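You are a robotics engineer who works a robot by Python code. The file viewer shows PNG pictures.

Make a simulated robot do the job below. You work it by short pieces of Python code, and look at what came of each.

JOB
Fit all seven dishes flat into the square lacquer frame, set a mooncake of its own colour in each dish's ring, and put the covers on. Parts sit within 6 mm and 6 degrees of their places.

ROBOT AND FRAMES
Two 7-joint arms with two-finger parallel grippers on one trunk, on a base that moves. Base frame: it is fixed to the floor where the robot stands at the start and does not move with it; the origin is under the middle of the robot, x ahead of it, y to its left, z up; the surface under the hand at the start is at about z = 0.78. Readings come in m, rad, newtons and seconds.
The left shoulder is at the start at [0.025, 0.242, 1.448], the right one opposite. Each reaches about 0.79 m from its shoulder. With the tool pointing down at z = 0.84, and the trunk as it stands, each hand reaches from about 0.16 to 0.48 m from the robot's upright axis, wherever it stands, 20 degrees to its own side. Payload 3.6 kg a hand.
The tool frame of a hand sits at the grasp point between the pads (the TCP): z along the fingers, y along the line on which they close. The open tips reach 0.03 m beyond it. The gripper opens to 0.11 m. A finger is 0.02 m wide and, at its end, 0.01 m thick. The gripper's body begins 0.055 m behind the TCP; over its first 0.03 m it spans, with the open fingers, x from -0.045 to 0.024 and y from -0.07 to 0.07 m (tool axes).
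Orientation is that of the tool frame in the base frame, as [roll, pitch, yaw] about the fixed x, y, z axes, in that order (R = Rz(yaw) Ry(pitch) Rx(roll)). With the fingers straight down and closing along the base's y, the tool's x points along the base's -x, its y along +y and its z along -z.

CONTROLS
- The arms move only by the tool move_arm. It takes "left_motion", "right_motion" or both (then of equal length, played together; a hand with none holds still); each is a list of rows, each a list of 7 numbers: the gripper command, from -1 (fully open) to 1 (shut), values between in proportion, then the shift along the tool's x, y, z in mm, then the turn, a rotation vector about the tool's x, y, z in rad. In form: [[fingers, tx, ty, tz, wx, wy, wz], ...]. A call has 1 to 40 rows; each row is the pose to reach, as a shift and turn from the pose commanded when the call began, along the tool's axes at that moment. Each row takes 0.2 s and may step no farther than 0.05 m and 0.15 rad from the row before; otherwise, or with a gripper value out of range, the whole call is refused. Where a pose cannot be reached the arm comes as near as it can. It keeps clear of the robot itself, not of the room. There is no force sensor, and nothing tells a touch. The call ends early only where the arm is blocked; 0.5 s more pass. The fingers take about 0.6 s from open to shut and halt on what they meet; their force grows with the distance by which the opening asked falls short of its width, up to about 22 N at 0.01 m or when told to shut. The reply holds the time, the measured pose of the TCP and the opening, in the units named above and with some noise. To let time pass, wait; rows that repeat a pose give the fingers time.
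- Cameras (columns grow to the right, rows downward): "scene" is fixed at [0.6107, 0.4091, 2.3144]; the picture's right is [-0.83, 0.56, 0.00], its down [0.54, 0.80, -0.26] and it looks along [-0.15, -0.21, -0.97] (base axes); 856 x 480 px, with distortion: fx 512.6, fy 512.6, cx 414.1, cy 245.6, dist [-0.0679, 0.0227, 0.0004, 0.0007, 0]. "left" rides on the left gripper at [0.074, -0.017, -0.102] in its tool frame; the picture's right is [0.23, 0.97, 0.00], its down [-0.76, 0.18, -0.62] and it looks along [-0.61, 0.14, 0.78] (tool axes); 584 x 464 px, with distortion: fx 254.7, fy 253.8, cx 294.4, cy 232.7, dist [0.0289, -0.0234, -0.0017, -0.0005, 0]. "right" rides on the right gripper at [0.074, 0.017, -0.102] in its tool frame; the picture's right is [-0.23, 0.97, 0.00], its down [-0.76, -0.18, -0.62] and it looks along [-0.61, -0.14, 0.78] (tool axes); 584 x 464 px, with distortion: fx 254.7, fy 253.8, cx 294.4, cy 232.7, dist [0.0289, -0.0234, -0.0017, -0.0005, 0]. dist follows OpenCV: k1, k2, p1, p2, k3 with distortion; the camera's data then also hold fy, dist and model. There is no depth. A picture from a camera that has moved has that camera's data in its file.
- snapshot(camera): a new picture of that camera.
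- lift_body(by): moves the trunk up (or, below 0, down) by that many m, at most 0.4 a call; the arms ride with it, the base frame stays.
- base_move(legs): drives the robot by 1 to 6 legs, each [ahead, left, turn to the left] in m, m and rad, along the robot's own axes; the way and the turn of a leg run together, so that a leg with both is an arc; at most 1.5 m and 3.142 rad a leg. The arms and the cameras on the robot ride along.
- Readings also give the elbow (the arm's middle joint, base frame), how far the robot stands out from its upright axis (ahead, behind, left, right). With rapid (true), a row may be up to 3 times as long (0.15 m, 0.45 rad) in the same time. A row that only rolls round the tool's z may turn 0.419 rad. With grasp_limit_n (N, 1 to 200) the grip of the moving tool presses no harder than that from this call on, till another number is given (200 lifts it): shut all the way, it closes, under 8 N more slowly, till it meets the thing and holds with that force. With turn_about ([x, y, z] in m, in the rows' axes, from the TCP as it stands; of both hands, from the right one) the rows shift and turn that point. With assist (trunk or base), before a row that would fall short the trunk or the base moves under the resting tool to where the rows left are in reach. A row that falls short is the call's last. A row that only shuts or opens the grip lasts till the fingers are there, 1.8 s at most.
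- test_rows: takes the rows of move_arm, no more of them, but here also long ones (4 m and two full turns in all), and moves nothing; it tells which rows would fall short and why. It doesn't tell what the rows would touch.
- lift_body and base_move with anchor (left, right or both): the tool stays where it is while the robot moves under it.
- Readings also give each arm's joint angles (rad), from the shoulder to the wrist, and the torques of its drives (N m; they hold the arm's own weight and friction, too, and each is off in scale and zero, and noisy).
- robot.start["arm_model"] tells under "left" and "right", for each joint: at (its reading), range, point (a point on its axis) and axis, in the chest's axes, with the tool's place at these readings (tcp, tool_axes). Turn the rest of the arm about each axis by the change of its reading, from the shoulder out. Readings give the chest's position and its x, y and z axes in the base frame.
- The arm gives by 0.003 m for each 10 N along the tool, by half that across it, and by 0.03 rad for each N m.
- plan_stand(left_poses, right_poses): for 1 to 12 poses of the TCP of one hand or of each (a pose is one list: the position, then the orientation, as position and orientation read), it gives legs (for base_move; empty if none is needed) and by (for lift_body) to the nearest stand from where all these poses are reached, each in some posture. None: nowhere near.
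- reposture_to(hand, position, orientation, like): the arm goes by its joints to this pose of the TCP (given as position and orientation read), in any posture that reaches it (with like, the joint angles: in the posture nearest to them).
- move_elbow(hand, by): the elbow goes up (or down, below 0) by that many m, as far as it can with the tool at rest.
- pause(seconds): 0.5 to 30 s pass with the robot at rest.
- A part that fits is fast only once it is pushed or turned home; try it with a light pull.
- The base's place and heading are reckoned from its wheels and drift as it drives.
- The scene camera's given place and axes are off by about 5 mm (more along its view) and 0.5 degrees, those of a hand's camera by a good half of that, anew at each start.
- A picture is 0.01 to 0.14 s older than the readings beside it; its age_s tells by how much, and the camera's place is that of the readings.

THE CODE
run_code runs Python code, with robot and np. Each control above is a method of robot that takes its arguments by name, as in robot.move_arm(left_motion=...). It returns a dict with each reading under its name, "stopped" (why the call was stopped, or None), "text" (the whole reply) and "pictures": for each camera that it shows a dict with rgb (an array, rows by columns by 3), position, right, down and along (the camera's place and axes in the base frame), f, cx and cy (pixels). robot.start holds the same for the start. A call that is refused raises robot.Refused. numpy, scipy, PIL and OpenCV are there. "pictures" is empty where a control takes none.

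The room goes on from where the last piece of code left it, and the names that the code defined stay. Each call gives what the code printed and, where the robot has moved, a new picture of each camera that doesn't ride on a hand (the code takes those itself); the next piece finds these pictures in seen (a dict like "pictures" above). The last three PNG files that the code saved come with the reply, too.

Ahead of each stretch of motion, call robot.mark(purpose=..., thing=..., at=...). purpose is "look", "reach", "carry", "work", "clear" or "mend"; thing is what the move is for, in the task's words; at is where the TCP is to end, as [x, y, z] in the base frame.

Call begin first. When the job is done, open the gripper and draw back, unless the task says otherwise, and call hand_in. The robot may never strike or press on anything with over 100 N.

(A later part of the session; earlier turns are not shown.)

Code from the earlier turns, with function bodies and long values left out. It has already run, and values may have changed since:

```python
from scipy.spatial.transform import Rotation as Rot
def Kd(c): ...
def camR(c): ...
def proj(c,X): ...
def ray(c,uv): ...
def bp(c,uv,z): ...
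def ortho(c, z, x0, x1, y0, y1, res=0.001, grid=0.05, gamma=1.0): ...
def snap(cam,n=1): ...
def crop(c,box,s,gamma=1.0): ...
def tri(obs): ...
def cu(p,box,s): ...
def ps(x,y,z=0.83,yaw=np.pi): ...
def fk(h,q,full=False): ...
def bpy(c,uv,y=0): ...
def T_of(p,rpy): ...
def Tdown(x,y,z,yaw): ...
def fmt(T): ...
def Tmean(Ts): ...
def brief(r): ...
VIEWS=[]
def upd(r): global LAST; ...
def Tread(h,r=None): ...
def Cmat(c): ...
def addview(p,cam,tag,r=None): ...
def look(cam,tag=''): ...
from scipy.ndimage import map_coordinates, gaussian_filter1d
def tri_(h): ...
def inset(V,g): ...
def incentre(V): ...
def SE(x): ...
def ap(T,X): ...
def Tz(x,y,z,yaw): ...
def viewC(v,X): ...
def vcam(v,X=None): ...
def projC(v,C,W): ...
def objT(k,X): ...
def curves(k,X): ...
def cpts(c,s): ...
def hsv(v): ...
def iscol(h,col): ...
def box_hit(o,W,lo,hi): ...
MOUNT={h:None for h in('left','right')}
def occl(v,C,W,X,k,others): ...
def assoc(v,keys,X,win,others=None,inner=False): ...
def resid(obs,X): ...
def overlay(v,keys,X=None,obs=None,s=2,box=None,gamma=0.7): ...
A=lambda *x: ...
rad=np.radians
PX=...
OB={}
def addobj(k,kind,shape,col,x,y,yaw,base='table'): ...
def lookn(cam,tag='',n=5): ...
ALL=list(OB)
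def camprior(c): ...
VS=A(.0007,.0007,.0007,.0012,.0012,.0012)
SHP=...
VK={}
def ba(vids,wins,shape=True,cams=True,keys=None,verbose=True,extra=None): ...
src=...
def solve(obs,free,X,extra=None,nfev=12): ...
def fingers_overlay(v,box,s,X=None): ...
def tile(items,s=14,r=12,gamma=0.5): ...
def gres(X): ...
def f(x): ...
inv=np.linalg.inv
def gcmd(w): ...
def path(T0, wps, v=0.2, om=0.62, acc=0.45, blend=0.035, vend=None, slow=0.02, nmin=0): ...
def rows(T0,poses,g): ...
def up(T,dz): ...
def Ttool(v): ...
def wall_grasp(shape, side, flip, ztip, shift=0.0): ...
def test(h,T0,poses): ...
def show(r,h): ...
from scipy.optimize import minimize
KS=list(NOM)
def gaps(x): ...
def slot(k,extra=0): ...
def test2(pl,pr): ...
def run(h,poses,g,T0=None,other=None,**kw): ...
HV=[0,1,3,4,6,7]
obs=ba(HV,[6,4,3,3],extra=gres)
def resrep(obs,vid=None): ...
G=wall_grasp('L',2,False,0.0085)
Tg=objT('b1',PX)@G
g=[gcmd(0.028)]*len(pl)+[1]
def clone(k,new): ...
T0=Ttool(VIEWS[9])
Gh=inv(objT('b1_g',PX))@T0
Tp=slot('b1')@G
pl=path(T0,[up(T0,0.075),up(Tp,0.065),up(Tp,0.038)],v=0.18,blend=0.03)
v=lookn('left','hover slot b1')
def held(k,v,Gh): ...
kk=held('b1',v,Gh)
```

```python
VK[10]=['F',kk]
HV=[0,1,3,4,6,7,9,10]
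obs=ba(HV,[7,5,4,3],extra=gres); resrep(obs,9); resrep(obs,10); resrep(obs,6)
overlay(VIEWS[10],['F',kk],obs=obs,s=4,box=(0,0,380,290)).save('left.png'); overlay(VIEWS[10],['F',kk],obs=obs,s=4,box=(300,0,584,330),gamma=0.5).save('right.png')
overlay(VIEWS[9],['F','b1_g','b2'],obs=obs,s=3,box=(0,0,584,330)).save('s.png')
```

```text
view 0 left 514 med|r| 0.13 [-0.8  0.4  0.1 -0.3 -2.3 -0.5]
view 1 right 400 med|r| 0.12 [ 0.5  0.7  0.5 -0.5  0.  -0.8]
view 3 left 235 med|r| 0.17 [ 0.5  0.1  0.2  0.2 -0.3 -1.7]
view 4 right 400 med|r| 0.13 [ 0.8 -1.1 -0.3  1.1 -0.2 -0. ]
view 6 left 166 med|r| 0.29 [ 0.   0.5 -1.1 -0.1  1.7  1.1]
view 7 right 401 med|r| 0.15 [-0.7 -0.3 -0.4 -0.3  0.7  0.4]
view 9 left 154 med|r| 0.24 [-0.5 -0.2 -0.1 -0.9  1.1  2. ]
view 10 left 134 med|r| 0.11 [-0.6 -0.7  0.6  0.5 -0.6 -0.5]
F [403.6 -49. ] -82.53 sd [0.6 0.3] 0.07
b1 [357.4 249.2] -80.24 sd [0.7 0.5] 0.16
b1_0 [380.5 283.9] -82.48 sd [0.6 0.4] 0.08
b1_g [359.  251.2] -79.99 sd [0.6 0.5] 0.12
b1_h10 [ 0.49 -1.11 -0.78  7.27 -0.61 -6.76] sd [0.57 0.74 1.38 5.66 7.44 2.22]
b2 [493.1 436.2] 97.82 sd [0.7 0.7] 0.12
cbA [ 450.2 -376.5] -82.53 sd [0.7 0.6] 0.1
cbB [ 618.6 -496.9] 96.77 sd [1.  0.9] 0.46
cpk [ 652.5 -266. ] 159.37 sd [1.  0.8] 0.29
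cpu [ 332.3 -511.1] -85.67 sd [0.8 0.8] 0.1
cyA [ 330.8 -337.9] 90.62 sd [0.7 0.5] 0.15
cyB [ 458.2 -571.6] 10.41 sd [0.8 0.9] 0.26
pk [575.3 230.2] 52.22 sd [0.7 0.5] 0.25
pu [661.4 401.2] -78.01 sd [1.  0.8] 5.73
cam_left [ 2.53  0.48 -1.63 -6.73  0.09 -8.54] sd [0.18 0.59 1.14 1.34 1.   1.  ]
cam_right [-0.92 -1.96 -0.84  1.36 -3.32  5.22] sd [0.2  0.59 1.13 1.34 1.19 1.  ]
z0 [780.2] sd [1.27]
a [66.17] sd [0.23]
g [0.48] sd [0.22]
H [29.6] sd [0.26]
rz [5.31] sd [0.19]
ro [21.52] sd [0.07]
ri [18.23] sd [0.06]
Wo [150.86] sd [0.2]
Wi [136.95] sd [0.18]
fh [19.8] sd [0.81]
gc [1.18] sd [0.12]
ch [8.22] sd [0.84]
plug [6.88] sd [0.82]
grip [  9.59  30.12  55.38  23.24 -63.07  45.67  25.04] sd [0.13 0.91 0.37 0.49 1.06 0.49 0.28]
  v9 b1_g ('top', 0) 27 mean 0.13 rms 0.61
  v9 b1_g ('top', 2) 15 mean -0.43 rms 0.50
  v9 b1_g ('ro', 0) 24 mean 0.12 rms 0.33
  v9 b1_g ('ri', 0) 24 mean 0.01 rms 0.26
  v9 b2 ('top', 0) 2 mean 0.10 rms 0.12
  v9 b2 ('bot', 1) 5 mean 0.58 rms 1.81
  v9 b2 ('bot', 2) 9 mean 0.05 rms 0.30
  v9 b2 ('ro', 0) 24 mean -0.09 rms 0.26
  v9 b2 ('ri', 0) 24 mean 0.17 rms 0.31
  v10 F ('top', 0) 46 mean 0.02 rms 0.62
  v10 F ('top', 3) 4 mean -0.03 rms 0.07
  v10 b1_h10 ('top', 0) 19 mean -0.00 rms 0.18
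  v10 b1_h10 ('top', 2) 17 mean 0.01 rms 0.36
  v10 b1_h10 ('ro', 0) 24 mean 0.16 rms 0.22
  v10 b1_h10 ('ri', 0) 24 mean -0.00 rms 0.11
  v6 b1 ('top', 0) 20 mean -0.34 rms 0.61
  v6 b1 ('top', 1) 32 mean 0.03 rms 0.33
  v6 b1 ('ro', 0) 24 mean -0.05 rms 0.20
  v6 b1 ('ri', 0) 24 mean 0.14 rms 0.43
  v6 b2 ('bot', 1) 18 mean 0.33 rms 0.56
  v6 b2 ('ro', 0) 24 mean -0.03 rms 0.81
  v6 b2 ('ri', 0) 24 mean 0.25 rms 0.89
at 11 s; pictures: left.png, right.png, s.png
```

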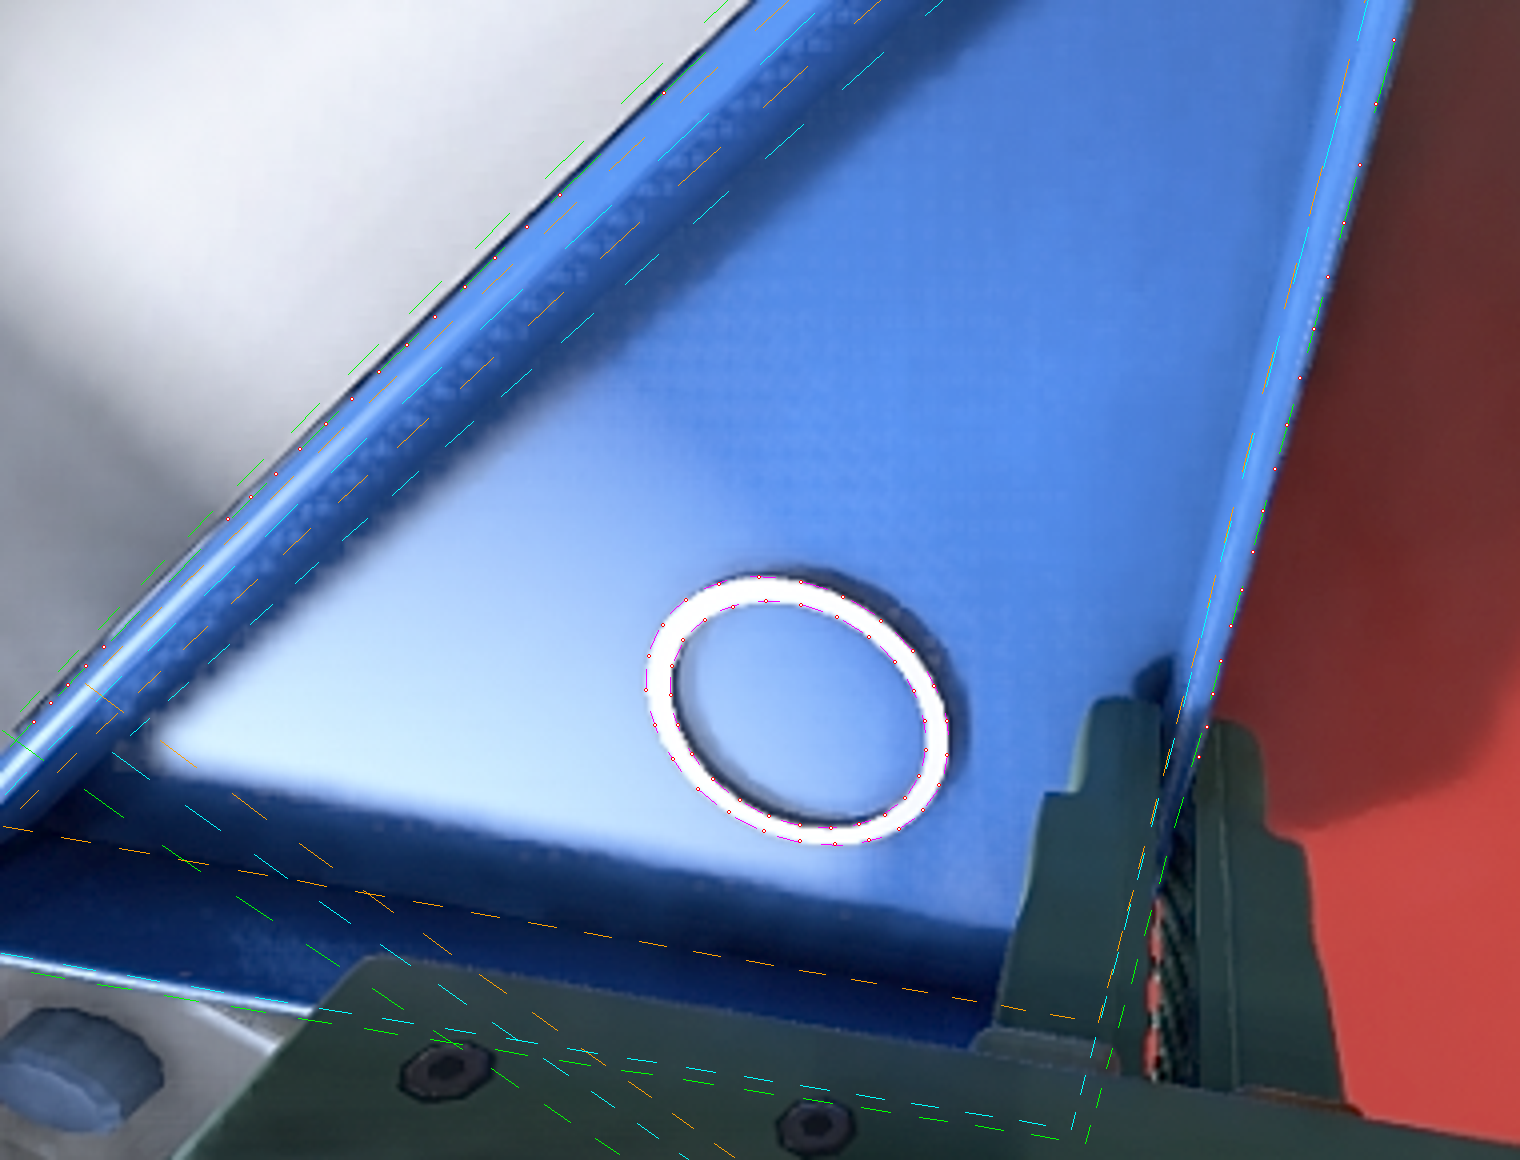

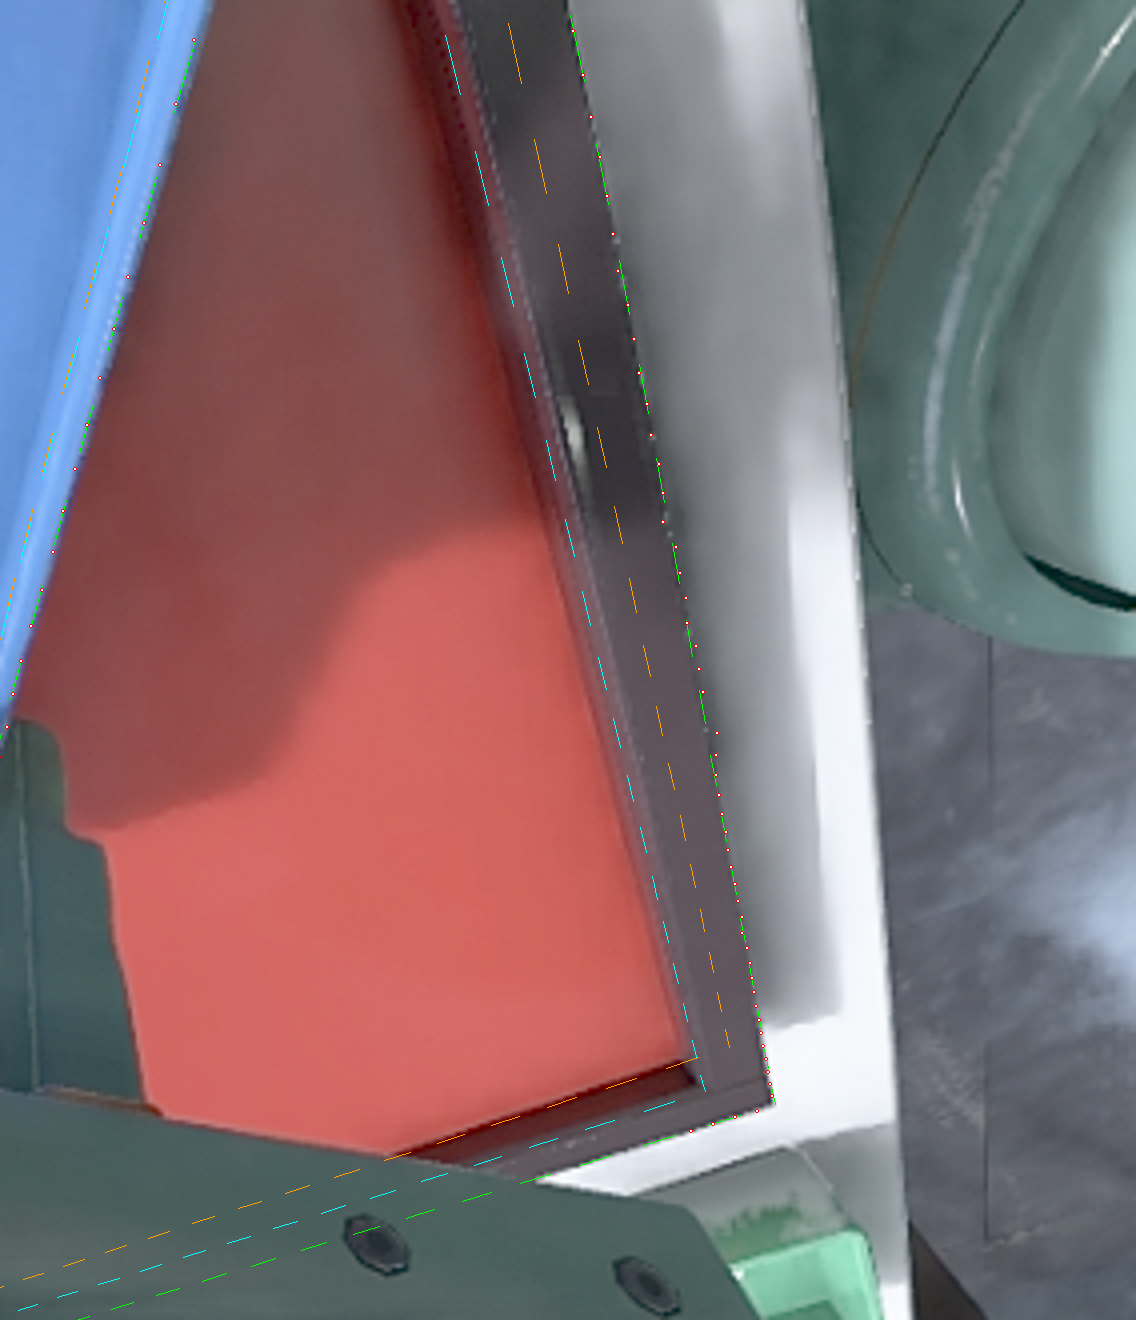

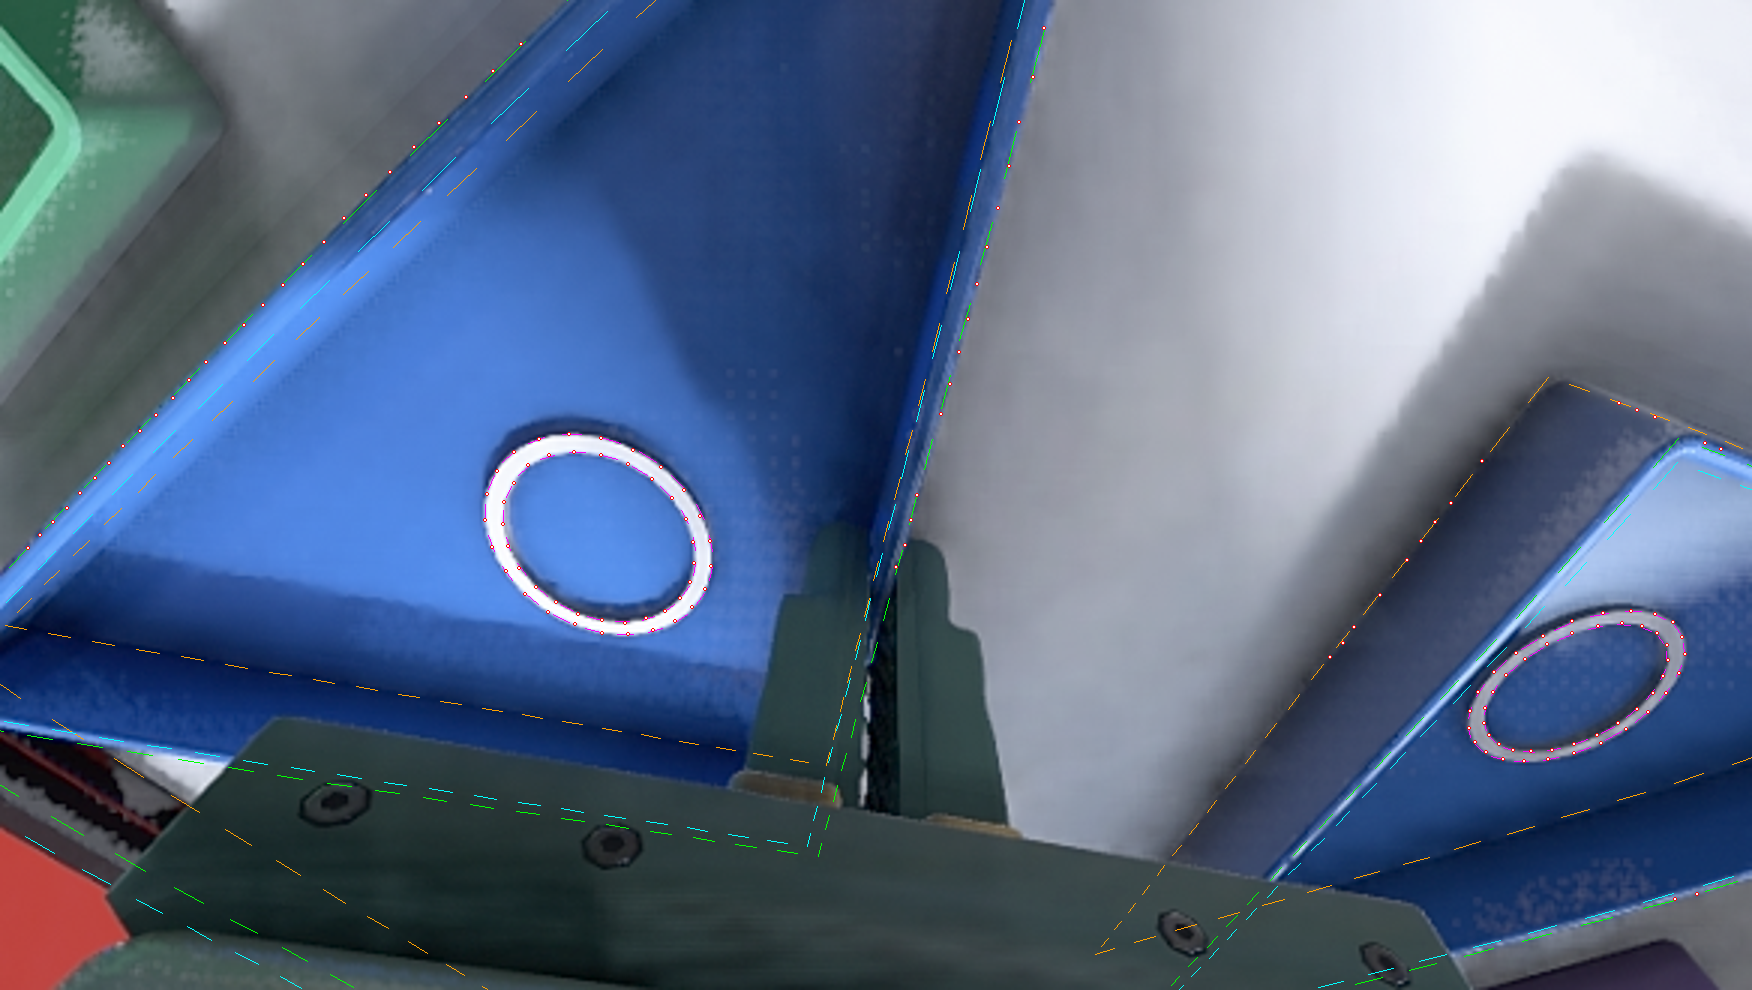

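```python
v=VIEWS[10]; c=vcam(v); TF=objT('F',PX)
def prof_frame(v,side,t0,t1,zs=None,us=None,z=None,u=None):
    # colours on the frame's inner wall plane (by height) or on a level plane (by offset), averaged along the side
    c=vcam(v); n=[(0,-1),(1,0),(0,1),(-1,0)][side]; e=np.array([-n[1],n[0]]); out=[]
    for val in (zs if zs is not None else us):
        uu=u if zs is not None else val; zz=val if zs is not None else z
        Pn=np.array([np.r_[np.array(n)*uu+e*t,zz] for t in np.linspace(t0,t1,60)]); uv=proj(c,ap(objT('F',PX),Pn))
        out.append([map_coordinates(v['rgb'][...,ch].astype(float),[uv[:,1],uv[:,0]],order=1).mean() for ch in range(3)])
    return np.array(out)
zs=np.arange(-0.004,0.026,0.001)
for z,cc in zip(zs,prof_frame(v,0,-0.03,0.04,zs=zs,u=0.137)): print('z %.0f'%(z*1000),cc.round())
us=np.arange(0.146,0.154,0.0005)
for u,cc in zip(us,prof_frame(v,1,-0.06,0.0,us=us,z=PX['fh'][0])): print('u %.1f'%(u*1000),cc.round())
crop(v,(70,0,200,110),10,0.8).save('left.png'); crop(v,(410,200,510,300),12,0.5).save('right.png')
print(fmt(inv(slot('b1'))@objT(kk,PX)))
```

```text
z -4 [108.  22.  20.]
z -3 [108.  22.  19.]
z -2 [107.  21.  19.]
z -1 [106.  21.  18.]
z 0 [105.  20.  18.]
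z 1 [104.  20.  17.]
z 2 [103.  20.  17.]
z 3 [102.  20.  17.]
z 4 [101.  20.  17.]
z 5 [99. 21. 18.]
z 6 [97. 21. 19.]
z 7 [92. 21. 19.]
z 8 [84. 18. 18.]
z 9 [76. 15. 15.]
z 10 [70. 14. 14.]
z 11 [67. 15. 16.]
z 12 [67. 18. 19.]
z 13 [67. 19. 21.]
z 14 [67. 21. 23.]
z 15 [65. 22. 24.]
z 16 [61. 21. 24.]
z 17 [57. 21. 24.]
z 18 [56. 23. 26.]
z 19 [56. 26. 30.]
z 20 [56. 28. 33.]
z 21 [55. 29. 34.]
z 22 [53. 30. 35.]
z 23 [52. 32. 38.]
z 24 [53. 36. 43.]
z 25 [52. 38. 45.]
u 146.0 [ 51. 103. 200.]
u 146.5 [ 50. 100. 195.]
u 147.0 [ 48.  98. 190.]
u 147.5 [ 47.  97. 189.]
u 148.0 [ 49.  94. 180.]
u 148.5 [ 50.  83. 151.]
u 149.0 [17. 33. 70.]
u 149.5 [67. 73. 88.]
u 150.0 [143. 146. 157.]
u 150.5 [135. 139. 149.]
u 151.0 [131. 134. 144.]
u 151.5 [128. 131. 141.]
u 152.0 [129. 132. 142.]
u 152.5 [126. 129. 139.]
u 153.0 [124. 127. 136.]
u 153.5 [121. 124. 133.]
u 154.0 [118. 121. 130.]
([-0.6, -2.1, 38.0], [0.52, -0.29, 0.14])
at 11 s; pictures: left.png, right.png
```

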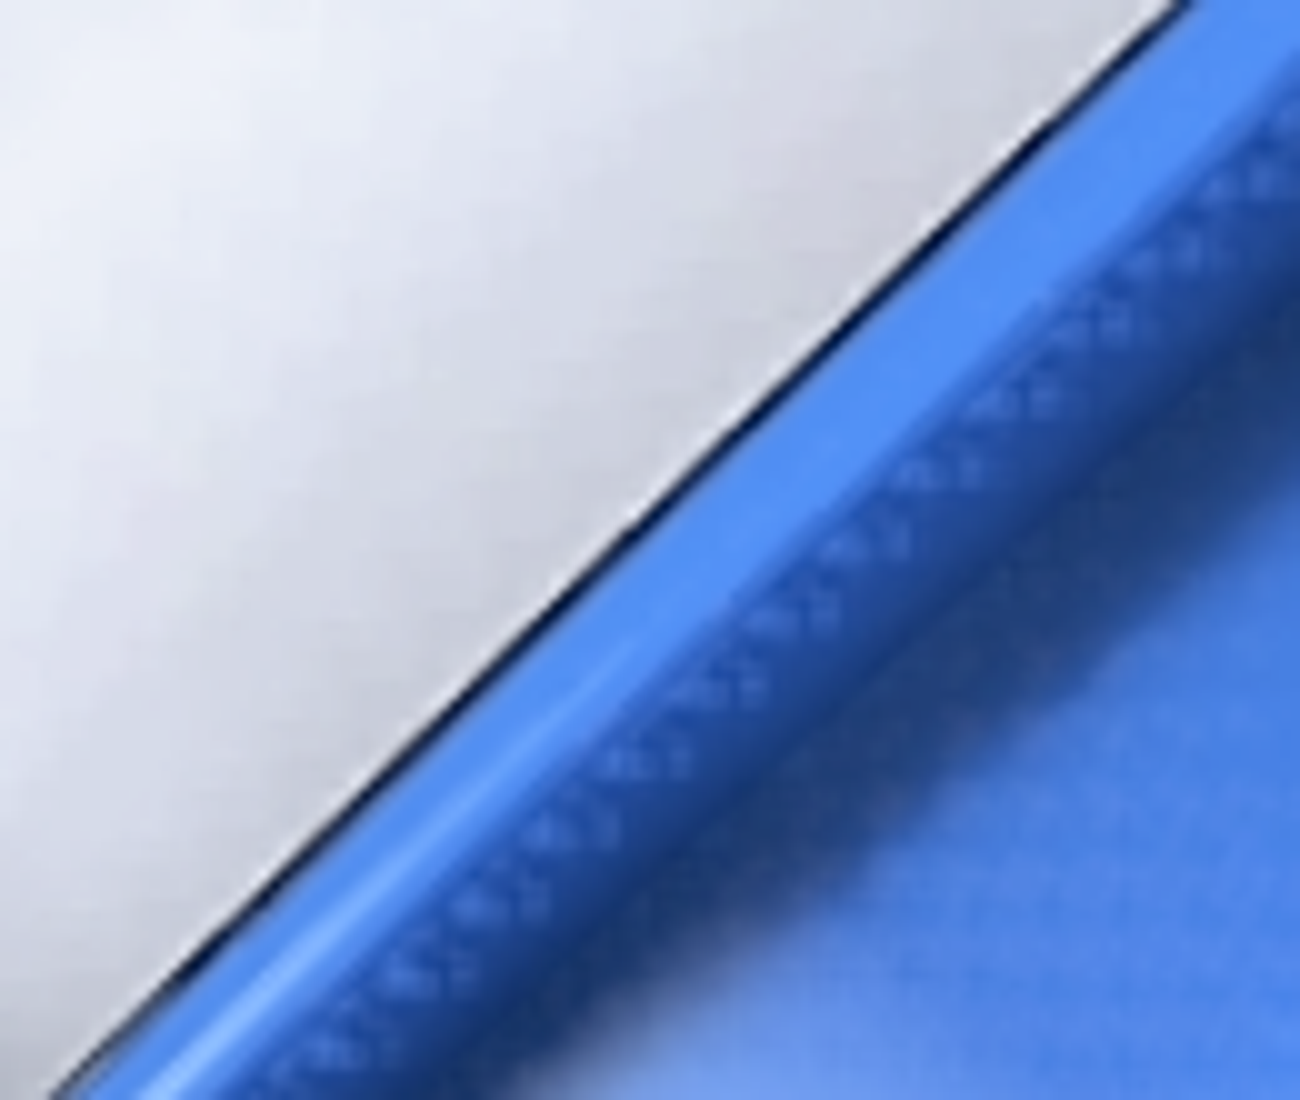

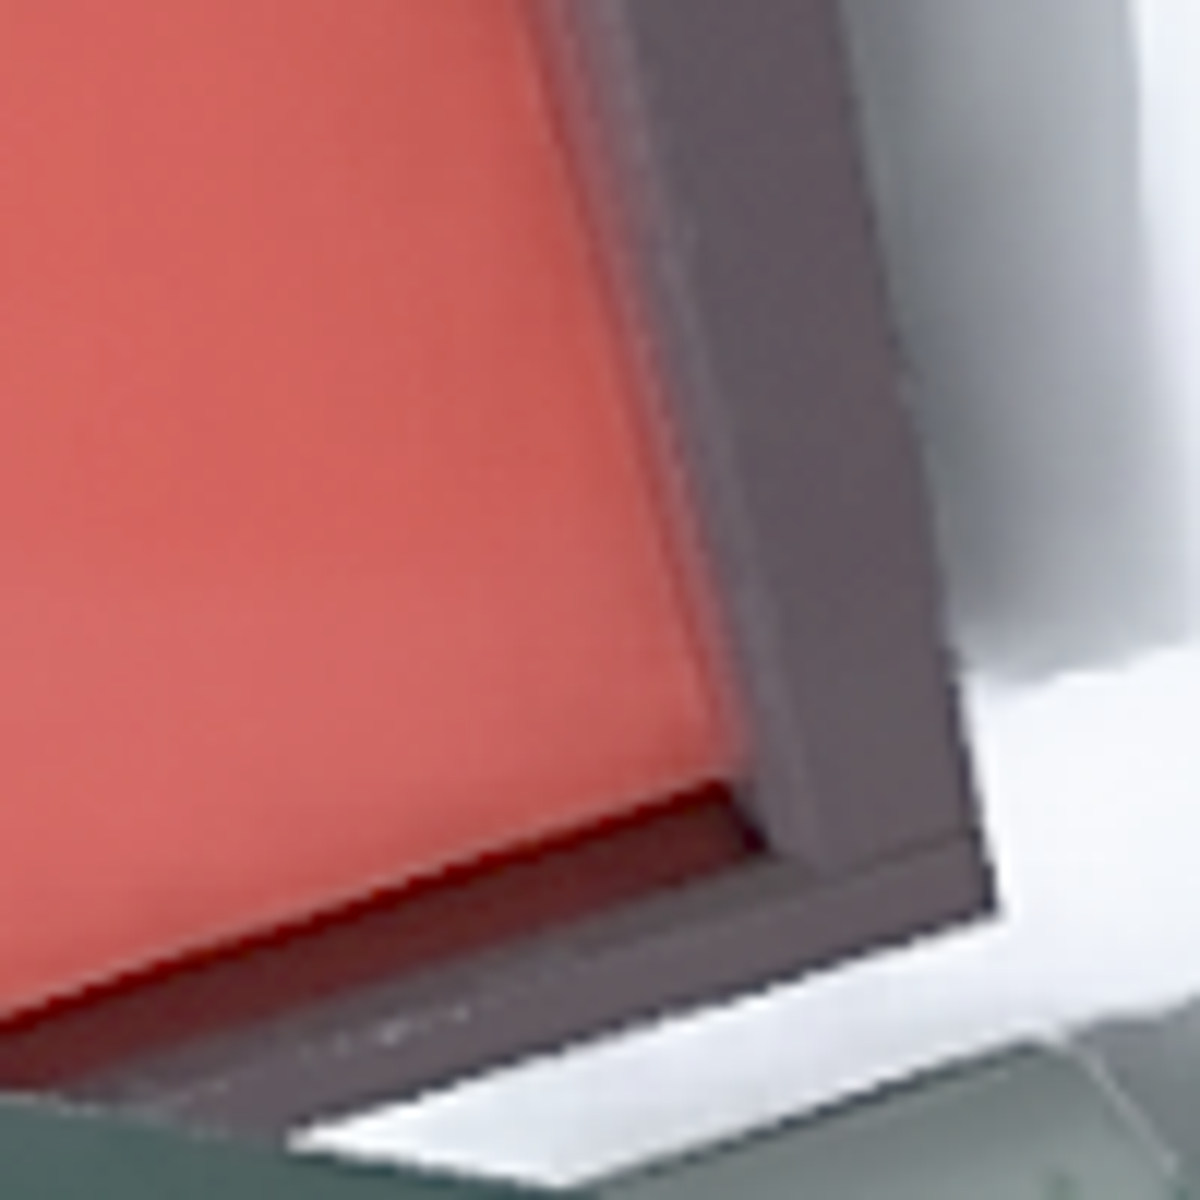

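```python
zs=np.arange(-0.003,0.024,0.001)
a6=prof_frame(VIEWS[6],3,0.02,0.04,zs=zs,u=PX['Wo'][0]); a9=prof_frame(VIEWS[9],3,0.01,0.02,zs=zs,u=PX['Wo'][0]); a7=prof_frame(VIEWS[7],1,-0.03,0.05,zs=zs,u=PX['Wo'][0])
for z,c1,c2,c3 in zip(zs,a6,a9,a7): print('z %.0f'%(z*1000),c1.round(),c2.round(),c3.round())
overlay(VIEWS[6],['F'],s=12,box=(0,180,100,280),gamma=0.5).save('left.png')
overlay(VIEWS[9],['F'],s=14,box=(0,230,80,300),gamma=0.5).save('right.png')
```

```text
z -3 [ 29.  54. 112.] [ 32.  66. 141.] [157. 164. 176.]
z -2 [ 31.  55. 111.] [ 38.  71. 144.] [156. 163. 174.]
z -1 [ 32.  55. 107.] [ 41.  68. 134.] [149. 155. 166.]
z 0 [29. 50. 97.] [ 41.  58. 114.] [132. 137. 147.]
z 1 [28. 46. 88.] [38. 47. 91.] [107. 112. 121.]
z 2 [32. 49. 84.] [28. 32. 61.] [83. 88. 95.]
z 3 [34. 48. 79.] [12. 13. 29.] [66. 70. 77.]
z 4 [39. 50. 73.] [3. 3. 9.] [58. 61. 67.]
z 5 [38. 46. 63.] [3. 2. 4.] [56. 58. 64.]
z 6 [33. 37. 46.] [3. 2. 3.] [59. 60. 65.]
z 7 [32. 34. 38.] [3. 2. 5.] [61. 60. 65.]
z 8 [32. 33. 36.] [7. 3. 8.] [62. 58. 63.]
z 9 [30. 29. 32.] [25.  8. 12.] [61. 56. 61.]
z 10 [21. 17. 19.] [42. 17. 19.] [62. 55. 60.]
z 11 [28. 22. 24.] [14.  1.  2.] [67. 58. 64.]
z 12 [31. 28. 30.] [5. 2. 3.] [73. 65. 70.]
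z 13 [23. 23. 25.] [4. 3. 4.] [75. 69. 75.]
z 14 [21. 21. 23.] [4. 3. 5.] [76. 72. 78.]
z 15 [19. 20. 22.] [4. 4. 5.] [76. 75. 81.]
z 16 [18. 18. 20.] [12. 12. 15.] [76. 76. 83.]
z 17 [15. 16. 17.] [32. 33. 37.] [76. 78. 84.]
z 18 [14. 14. 15.] [50. 52. 57.] [76. 79. 85.]
z 19 [12. 12. 13.] [53. 54. 60.] [76. 79. 85.]
z 20 [ 9.  9. 10.] [49. 50. 56.] [76. 78. 85.]
z 21 [7. 7. 8.] [41. 42. 47.] [73. 76. 82.]
z 22 [5. 5. 6.] [26. 24. 28.] [66. 67. 73.]
z 23 [1. 1. 2.] [20. 17. 20.] [55. 55. 61.]
at 11 s; pictures: left.png, right.png
```

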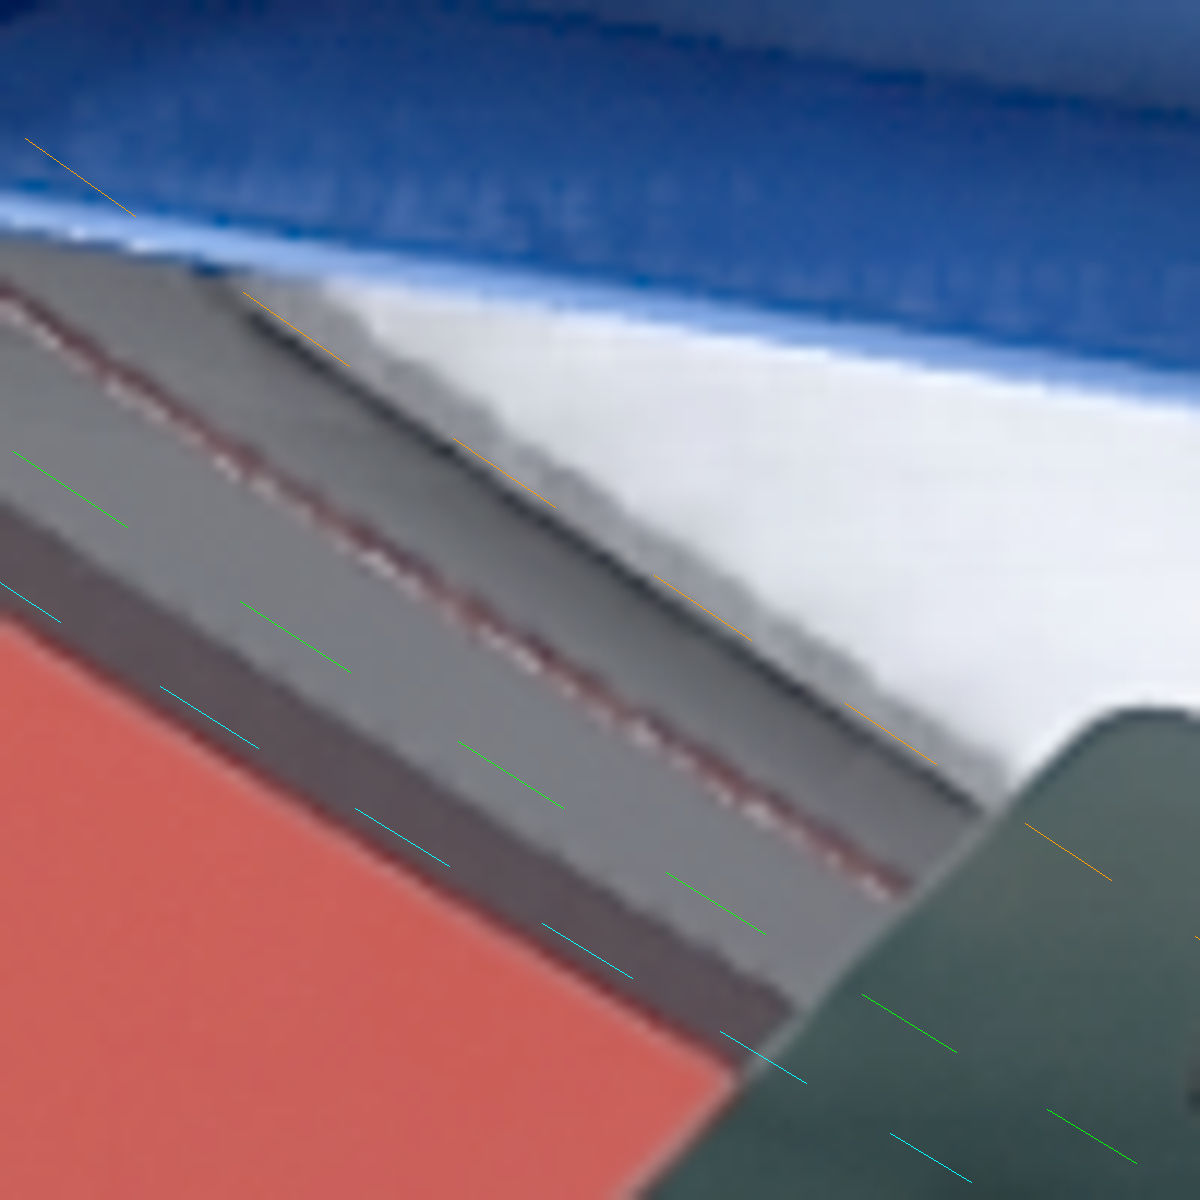

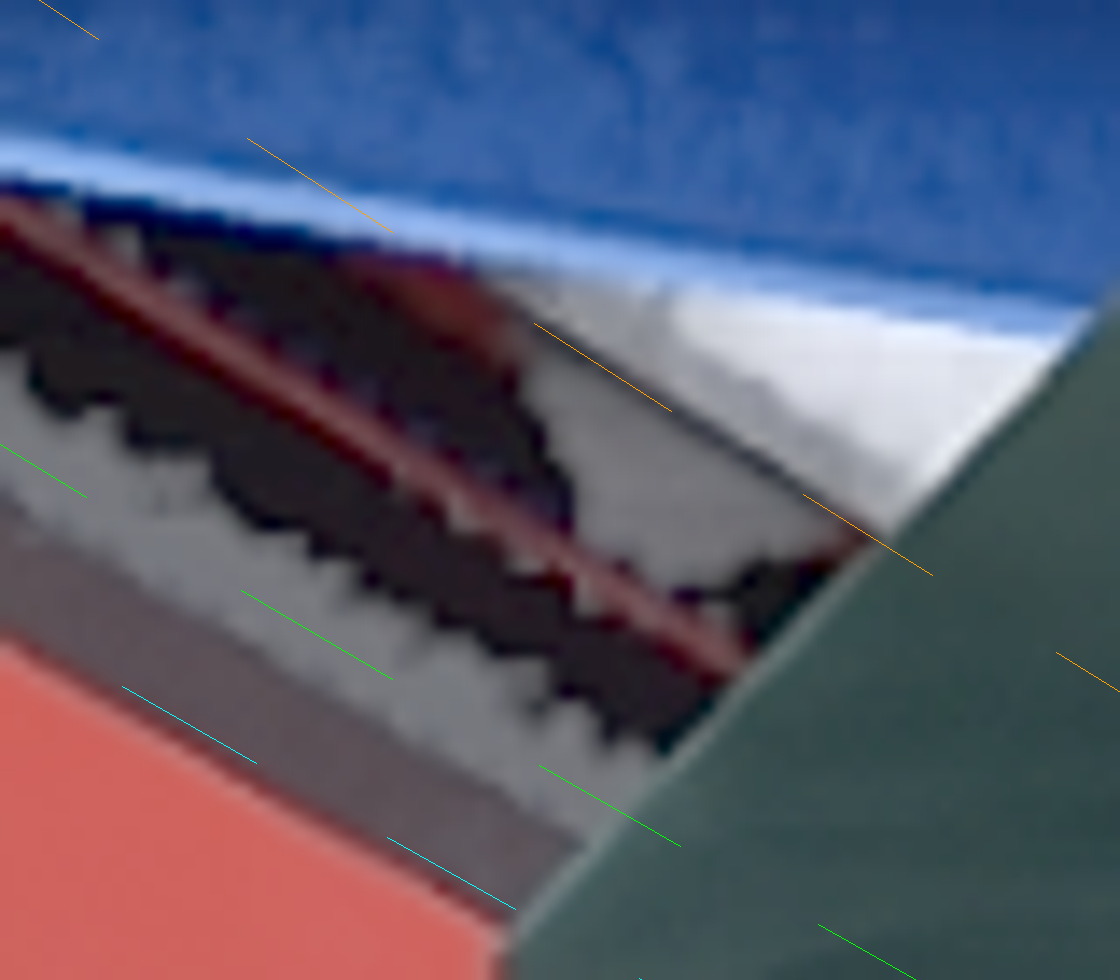

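```python
src=src.replace("poly('in',sq*X['Wi'][0],N,X['fh'][0])","poly('in',sq*X['Wi'][0],N,X['fh'][0]-X['fc'][0]); poly('in2',sq*(X['Wi'][0]+X['fc'][0]),N,X['fh'][0])")
src=src.replace("""                if nm=='top' and outside and not""","""                if o['kind']=='frame' and nm in('in','in2'):
                    if (nm=='in2')!=(dside>cl[2]-X['fh'][0]) or 0.8<dside/(cl[2]-X['fh'][0])<1.25: continue
                    nm='in'
                if nm=='top' and outside and not""")
exec(src)
PX['fc']=A(0.002); PX['fh']=A(0.022); SHP['fh']=(0.022,0.0003); SHP['fc']=(0.002,0.001)
XOBS={}
def ba(vids,wins,shape=True,cams=True,keys=None,verbose=True,extra=None,inner=False):
    for win in wins:
        obs=[]
        for i in vids:
            v=VIEWS[i]; w=max(2,win/2) if v['cam']=='scene' else win
            obs+=[o for o in assoc(v,VK[i],PX,int(w),inner=v.get('inner',inner)) if (o['k'],o['key']) not in v.get('skip',[])]+XOBS.get(i,[])
        free={}
        for k in sorted(set(o['k'] for o in obs)):
            if keys is None or k in keys: free[k]=(None,A(.02,.02,.1)) if len(PX[k])==3 else (np.zeros(6),OB[k].get('sig',A(.005,.005,.002,.015,.015,.05)))
        if cams:
            for c in set(VIEWS[i]['cam'] for i in vids): free['cam_'+c]=camprior(c)
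        for i in vids:
            if VIEWS[i]['cam']!='scene': PX.setdefault('view%d'%i,np.zeros(6)); free['view%d'%i]=(np.zeros(6),VIEWS[i].get('VS',VS))
        if shape: free.update(SHP)
        sd=solve(obs,free,PX,extra=extra,nfev=5)
    if verbose:
        rr=resid(obs,PX)
        for i in vids:
            r=np.concatenate([x for x,o in zip(rr,obs) if o['v']['id']==i] or [np.zeros(1)]); print('view',i,VIEWS[i]['cam'],len(r),'med|r| %.2f'%np.median(np.abs(r)),(PX.get('view%d'%i,np.zeros(6))*1000).round(1))
        for n in free:
            if n.startswith('view'): continue
            if n in OB and len(PX[n])==3: print(n,(PX[n][:2]*1000).round(1),np.degrees(PX[n][2]).round(2),'sd',(sd[n][:2]*1000).round(1),np.degrees(sd[n][2]).round(2))
            else: print(n,(PX[n]*1000).round(2),'sd',(sd[n]*1000).round(2))
    return obs
o=[o for o in assoc(VIEWS[10],['F'],PX,4,others=[]) if o['key']==('top',1)][0]; m=o['pm'][:,1]<105
XOBS[10]=[dict(o,s=o['s'][m],pm=o['pm'][m],n=o['n'][m])]; print(m.sum(),resid(XOBS[10],PX)[0].round(1))
VK[0]=[k for k in VK[0] if k!='pu']
obs=ba(HV,[4,3,3],extra=gres); resrep([o for o in obs if o['k']=='F'])
print(fmt(inv(slot('b1'))@objT(kk,PX)))
```

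```text
6 [3.8 3.8 3.8 3.7 3.6 3.5]
view 0 left 504 med|r| 0.13 [-0.9  0.4 -0.2 -0.3 -2.4 -0.5]
view 1 right 399 med|r| 0.12 [ 0.8  0.7  0.5 -0.6  0.2 -0.7]
view 3 left 234 med|r| 0.17 [ 0.3 -0.2  0.4  0.2 -0.4 -1.6]
view 4 right 398 med|r| 0.14 [ 1.1 -1.  -0.3  1.1 -0.1  0.2]
view 6 left 167 med|r| 0.29 [ 0.1  0.2 -1.   0.   1.9  1.1]
view 7 right 404 med|r| 0.14 [-0.7 -0.3 -0.2 -0.1  0.7  0.5]
view 9 left 154 med|r| 0.24 [-0.5 -0.7  0.1 -0.6  1.1  1.8]
view 10 left 140 med|r| 0.10 [-0.8 -0.3 -0.2  0.3 -0.7 -0. ]
F [403.  -49.1] -82.57 sd [0.5 0.3] 0.07
b1 [357.  249.1] -80.26 sd [0.6 0.5] 0.15
b1_0 [380.2 284.1] -82.52 sd [0.5 0.4] 0.08
b1_g [358.6 251.2] -80.03 sd [0.6 0.4] 0.12
b1_h10 [ 0.57 -1.68  0.13  6.67 -0.34 -7.46] sd [0.54 0.36 1.03 5.26 6.66 2.12]
b2 [493.2 436.8] 97.78 sd [0.6 0.6] 0.11
cbA [ 450.  -376.3] -82.58 sd [0.6 0.6] 0.1
cbB [ 617.8 -496.7] 96.19 sd [1.  0.9] 0.46
cpk [ 652.5 -267. ] 159.51 sd [0.9 0.9] 0.29
cpu [ 332.1 -511.1] -85.71 sd [0.7 0.8] 0.1
cyA [ 330.4 -337.7] 90.56 sd [0.6 0.5] 0.15
cyB [ 457.9 -571.6] 10.35 sd [0.8 0.9] 0.26
pk [575.6 230. ] 52.03 sd [0.6 0.5] 0.25
cam_left [ 2.53  0.5  -2.23 -6.69  0.03 -8.07] sd [0.17 0.55 0.95 1.33 1.   0.98]
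cam_right [-0.83 -1.93 -1.42  1.67 -3.83  5.8 ] sd [0.2  0.55 0.95 1.33 1.19 1.  ]
z0 [779.64] sd [1.02]
a [66.32] sd [0.24]
g [0.43] sd [0.21]
H [29.74] sd [0.26]
rz [5.37] sd [0.18]
ro [21.58] sd [0.06]
ri [18.3] sd [0.05]
Wo [150.38] sd [0.21]
Wi [136.45] sd [0.2]
fh [21.84] sd [0.28]
gc [1.29] sd [0.12]
ch [8.97] sd [0.64]
plug [7.44] sd [0.61]
grip [  9.64  30.28  55.63  23.22 -63.27  45.98  25.22] sd [0.13 0.85 0.31 0.49 0.94 0.45 0.25]
fc [2.05] sd [0.66]
  v0 F ('top', 1) 21 mean 0.10 rms 0.13
  v0 F ('top', 2) 48 mean -0.07 rms 0.11
  v0 F ('in', 3) 33 mean -0.12 rms 0.13
  v1 F ('top', 0) 7 mean -0.05 rms 0.34
  v1 F ('top', 1) 60 mean 0.02 rms 0.22
  v1 F ('top', 2) 31 mean -0.09 rms 0.14
  v1 F ('top', 3) 14 mean 0.06 rms 0.28
  v1 F ('in', 0) 12 mean 0.07 rms 0.07
  v3 F ('in', 3) 21 mean 0.03 rms 0.13
  v4 F ('top', 0) 7 mean -0.08 rms 0.41
  v4 F ('top', 1) 60 mean 0.01 rms 0.22
  v4 F ('top', 2) 32 mean -0.17 rms 0.20
  v4 F ('top', 3) 14 mean 0.08 rms 0.43
  v4 F ('in', 0) 12 mean -0.02 rms 0.05
  v7 F ('top', 2) 18 mean 0.08 rms 0.14
  v7 F ('in', 1) 44 mean -0.02 rms 0.09
  v10 F ('top', 0) 46 mean 0.02 rms 0.62
  v10 F ('top', 3) 4 mean 0.02 rms 0.04
  v10 F ('top', 1) 6 mean 0.03 rms 0.06
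([0.2, -2.5, 39.4], [0.48, -0.28, 0.14])
at 11 s; pictures: none, as the robot has not moved
```

```python
s=minimize(lambda x:np.exp(-gaps(x)/0.7).sum()*100+0.06*(x**2).sum(),np.zeros(14)); DISP={k:s.x[2*i:2*i+2]/1000 for i,k in enumerate(KS)}
print({k:(v*1000).round(1).tolist() for k,v in DISP.items()}); print(gaps(s.x).round(1))
SIGH=A(.005,.005,.001,.006,.006,.05)
def held(k,v,Gh,sig=None):
    kk='%s_h%d'%(k,v['id']); OB[kk]=dict(OB[k]); OB[kk]['T0']=Ttool(v)@inv(Gh); OB[kk]['base']='air'; OB[kk]['sig']=SIGH if sig is None else sig; PX[kk]=np.zeros(6); return kk
OB[kk]['sig']=SIGH; ba([10],[3],shape=False,cams=False,keys=[kk],verbose=False)
T0=Ttool(VIEWS[10]); Gh=inv(objT(kk,PX))@T0; Tp=slot('b1')@Gh; print(fmt(inv(slot('b1'))@objT(kk,PX)),fmt(Tp))
pl=path(T0,[up(Tp,0.024),up(Tp,0.005)],v=0.06,blend=0.006,vend=0.035)
r=run('left',pl,1,T0)
v=lookn('left','low b1'); kk=held('b1',v,Gh); VK[v['id']]=['F',kk]
obs=ba([v['id']],[5,3,3],shape=False,cams=False,keys=[kk]); print(v['id'],fmt(Ttool(v)),fmt(inv(slot('b1'))@objT(kk,PX)))
overlay(v,['F',kk],obs=obs,s=3,box=(0,0,584,350)).save('left.png')
```

```text
{'b1': [2.1, 0.9], 'b2': [1.1, 2.1], 'pk': [-1.5, -1.5], 'y1': [2.1, -1.8], 'gr': [0.7, -0.7], 'y2': [-0.2, 0.9], 'pu': [-1.8, 1.8]}
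[2.4 3.  2.7 2.7 3.1 2.7 2.6 3.  3.  2.4 2.2 2.2 2.5 2.8 2.8 2.5]
([0.2, -2.8, 39.5], [0.33, -0.28, 0.16]) ([368.0, -100.6, 827.7], [-179.9, -0.49, -127.51])
t 12.7 stopped None ([368.1, -98.6, 831.9], [-179.79, -0.52, -127.37]) w 0.0033 q [0.67, -0.19, -1.1, 1.23, 1.13, -2.04, 2.71] elbow [0.229, 0.159, 1.021] chest [0.0305, 0.0003, 1.269]
    ["left joints allow a turn about the tool's z of: [5.76, -0.175]"]
view 11 left 154 med|r| 0.10 [-1.2 -0.6 -0.4  0.4 -0.8 -0.2]
b1_h11 [ 0.66 -1.37  0.1   2.75  1.47  0.05] sd [0.29 0.19 0.54 4.04 4.51 1.57]
11 ([368.3, -98.7, 834.0], [-179.81, -0.48, -127.29]) ([0.7, 1.9, 6.5], [0.14, 0.04, 0.24])
at 13 s; pictures: scene, left.png
```

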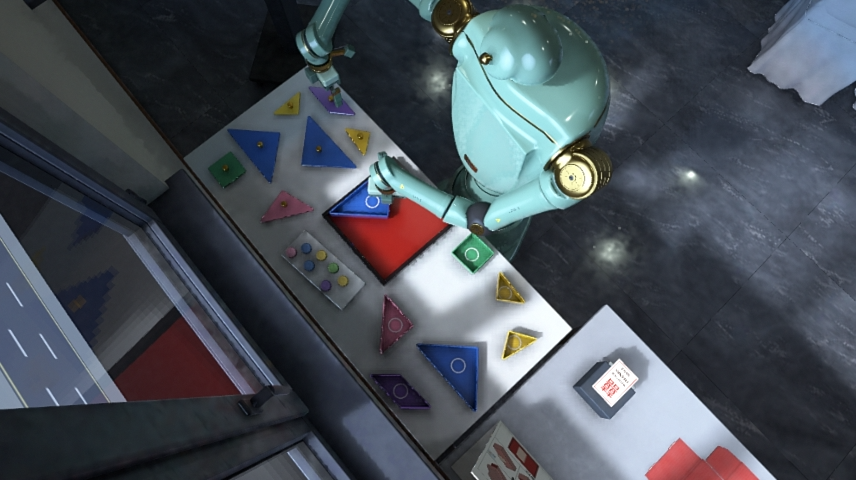

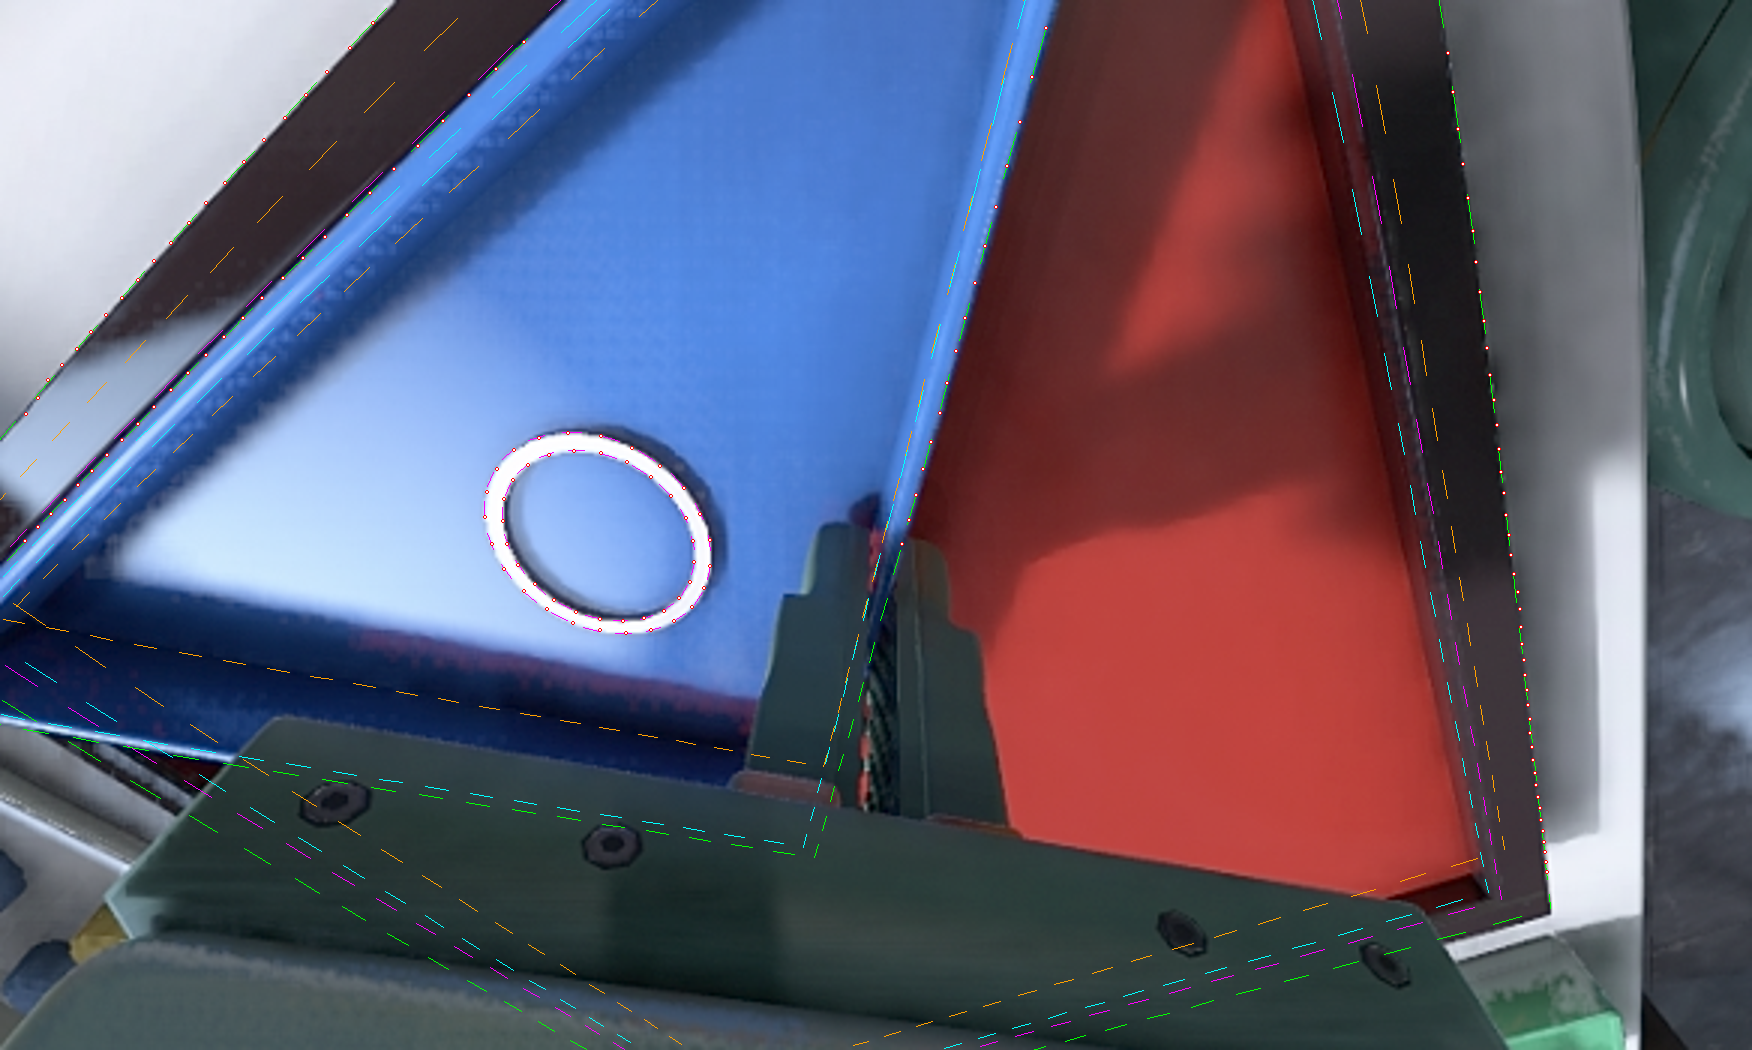

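```python
def settle(k,v,kk,dz,gain=1.0,**kw):
    T0=Ttool(v); Gh=inv(objT(kk,PX))@T0; Tp=up(slot(k),dz)@Gh
    Tp[:2,3]=T0[:2,3]+gain*(Tp[:2,3]-T0[:2,3]); return T0,Gh,Tp
def measure(k,Gh,tag,others=(),wins=(5,3,3),h='left',**kw):
    v=lookn(h,tag); v.update(kw); kk=held(k,v,Gh); VK[v['id']]=['F',kk]+list(others)
    obs=ba([v['id']],wins,shape=False,cams=False,keys=[kk],verbose=False); rr=np.concatenate(resid(obs,PX))
    print('view',v['id'],'n',len(rr),'med %.2f'%np.median(np.abs(rr)),'corr',(PX['view%d'%v['id']]*1000).round(1),'tool',fmt(Ttool(v)))
    D=inv(slot(k))@objT(kk,PX); print('  off slot (local)',fmt(D),' uv',((objT('F',PX)[:3,:3].T@(objT(kk,PX)[:3,3]-slot(k)[:3,3]))*1000).round(1),'inhand',fmt(inv(objT(kk,PX))@Ttool(v)))
    return v,kk,obs
T0,Gh,Tp=settle('b1',v,kk,-0.0005,0.9)
r=run('left',path(T0,[Tp],v=0.02),1,T0)
v,kk,obs=measure('b1',Gh,'down b1'); print(r['left_joint torques'])
overlay(v,['F',kk],obs=obs,s=3,box=(0,0,584,350)).save('left.png')
```

```text
t 13.3 stopped None ([367.6, -99.0, 829.4], [-179.68, -0.29, -127.71]) w 0.0033 q [0.67, -0.2, -1.11, 1.22, 1.11, -2.02, 2.7] elbow [0.226, 0.156, 1.023] chest [0.0301, 0.0002, 1.268]
    ["left joints allow a turn about the tool's z of: [5.76, -0.349]"]
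view 12 n 152 med 0.11 corr [-0.3 -0.4 -0.5  0.4 -0.7  0.4] tool ([366.9, -100.8, 829.0], [-179.57, -0.32, -127.49])
  off slot (local) ([-0.7, 0.2, 1.8], [0.04, -0.16, 0.39])  uv [-0.2 -0.7  1.8] inhand ([-42.3, 44.0, 37.7], [-179.65, -0.47, -135.3])
[5.62, -9.22, 0.86, 2.84, 0.13, 0.58, -0.05]
at 13 s; pictures: scene, left.png
```

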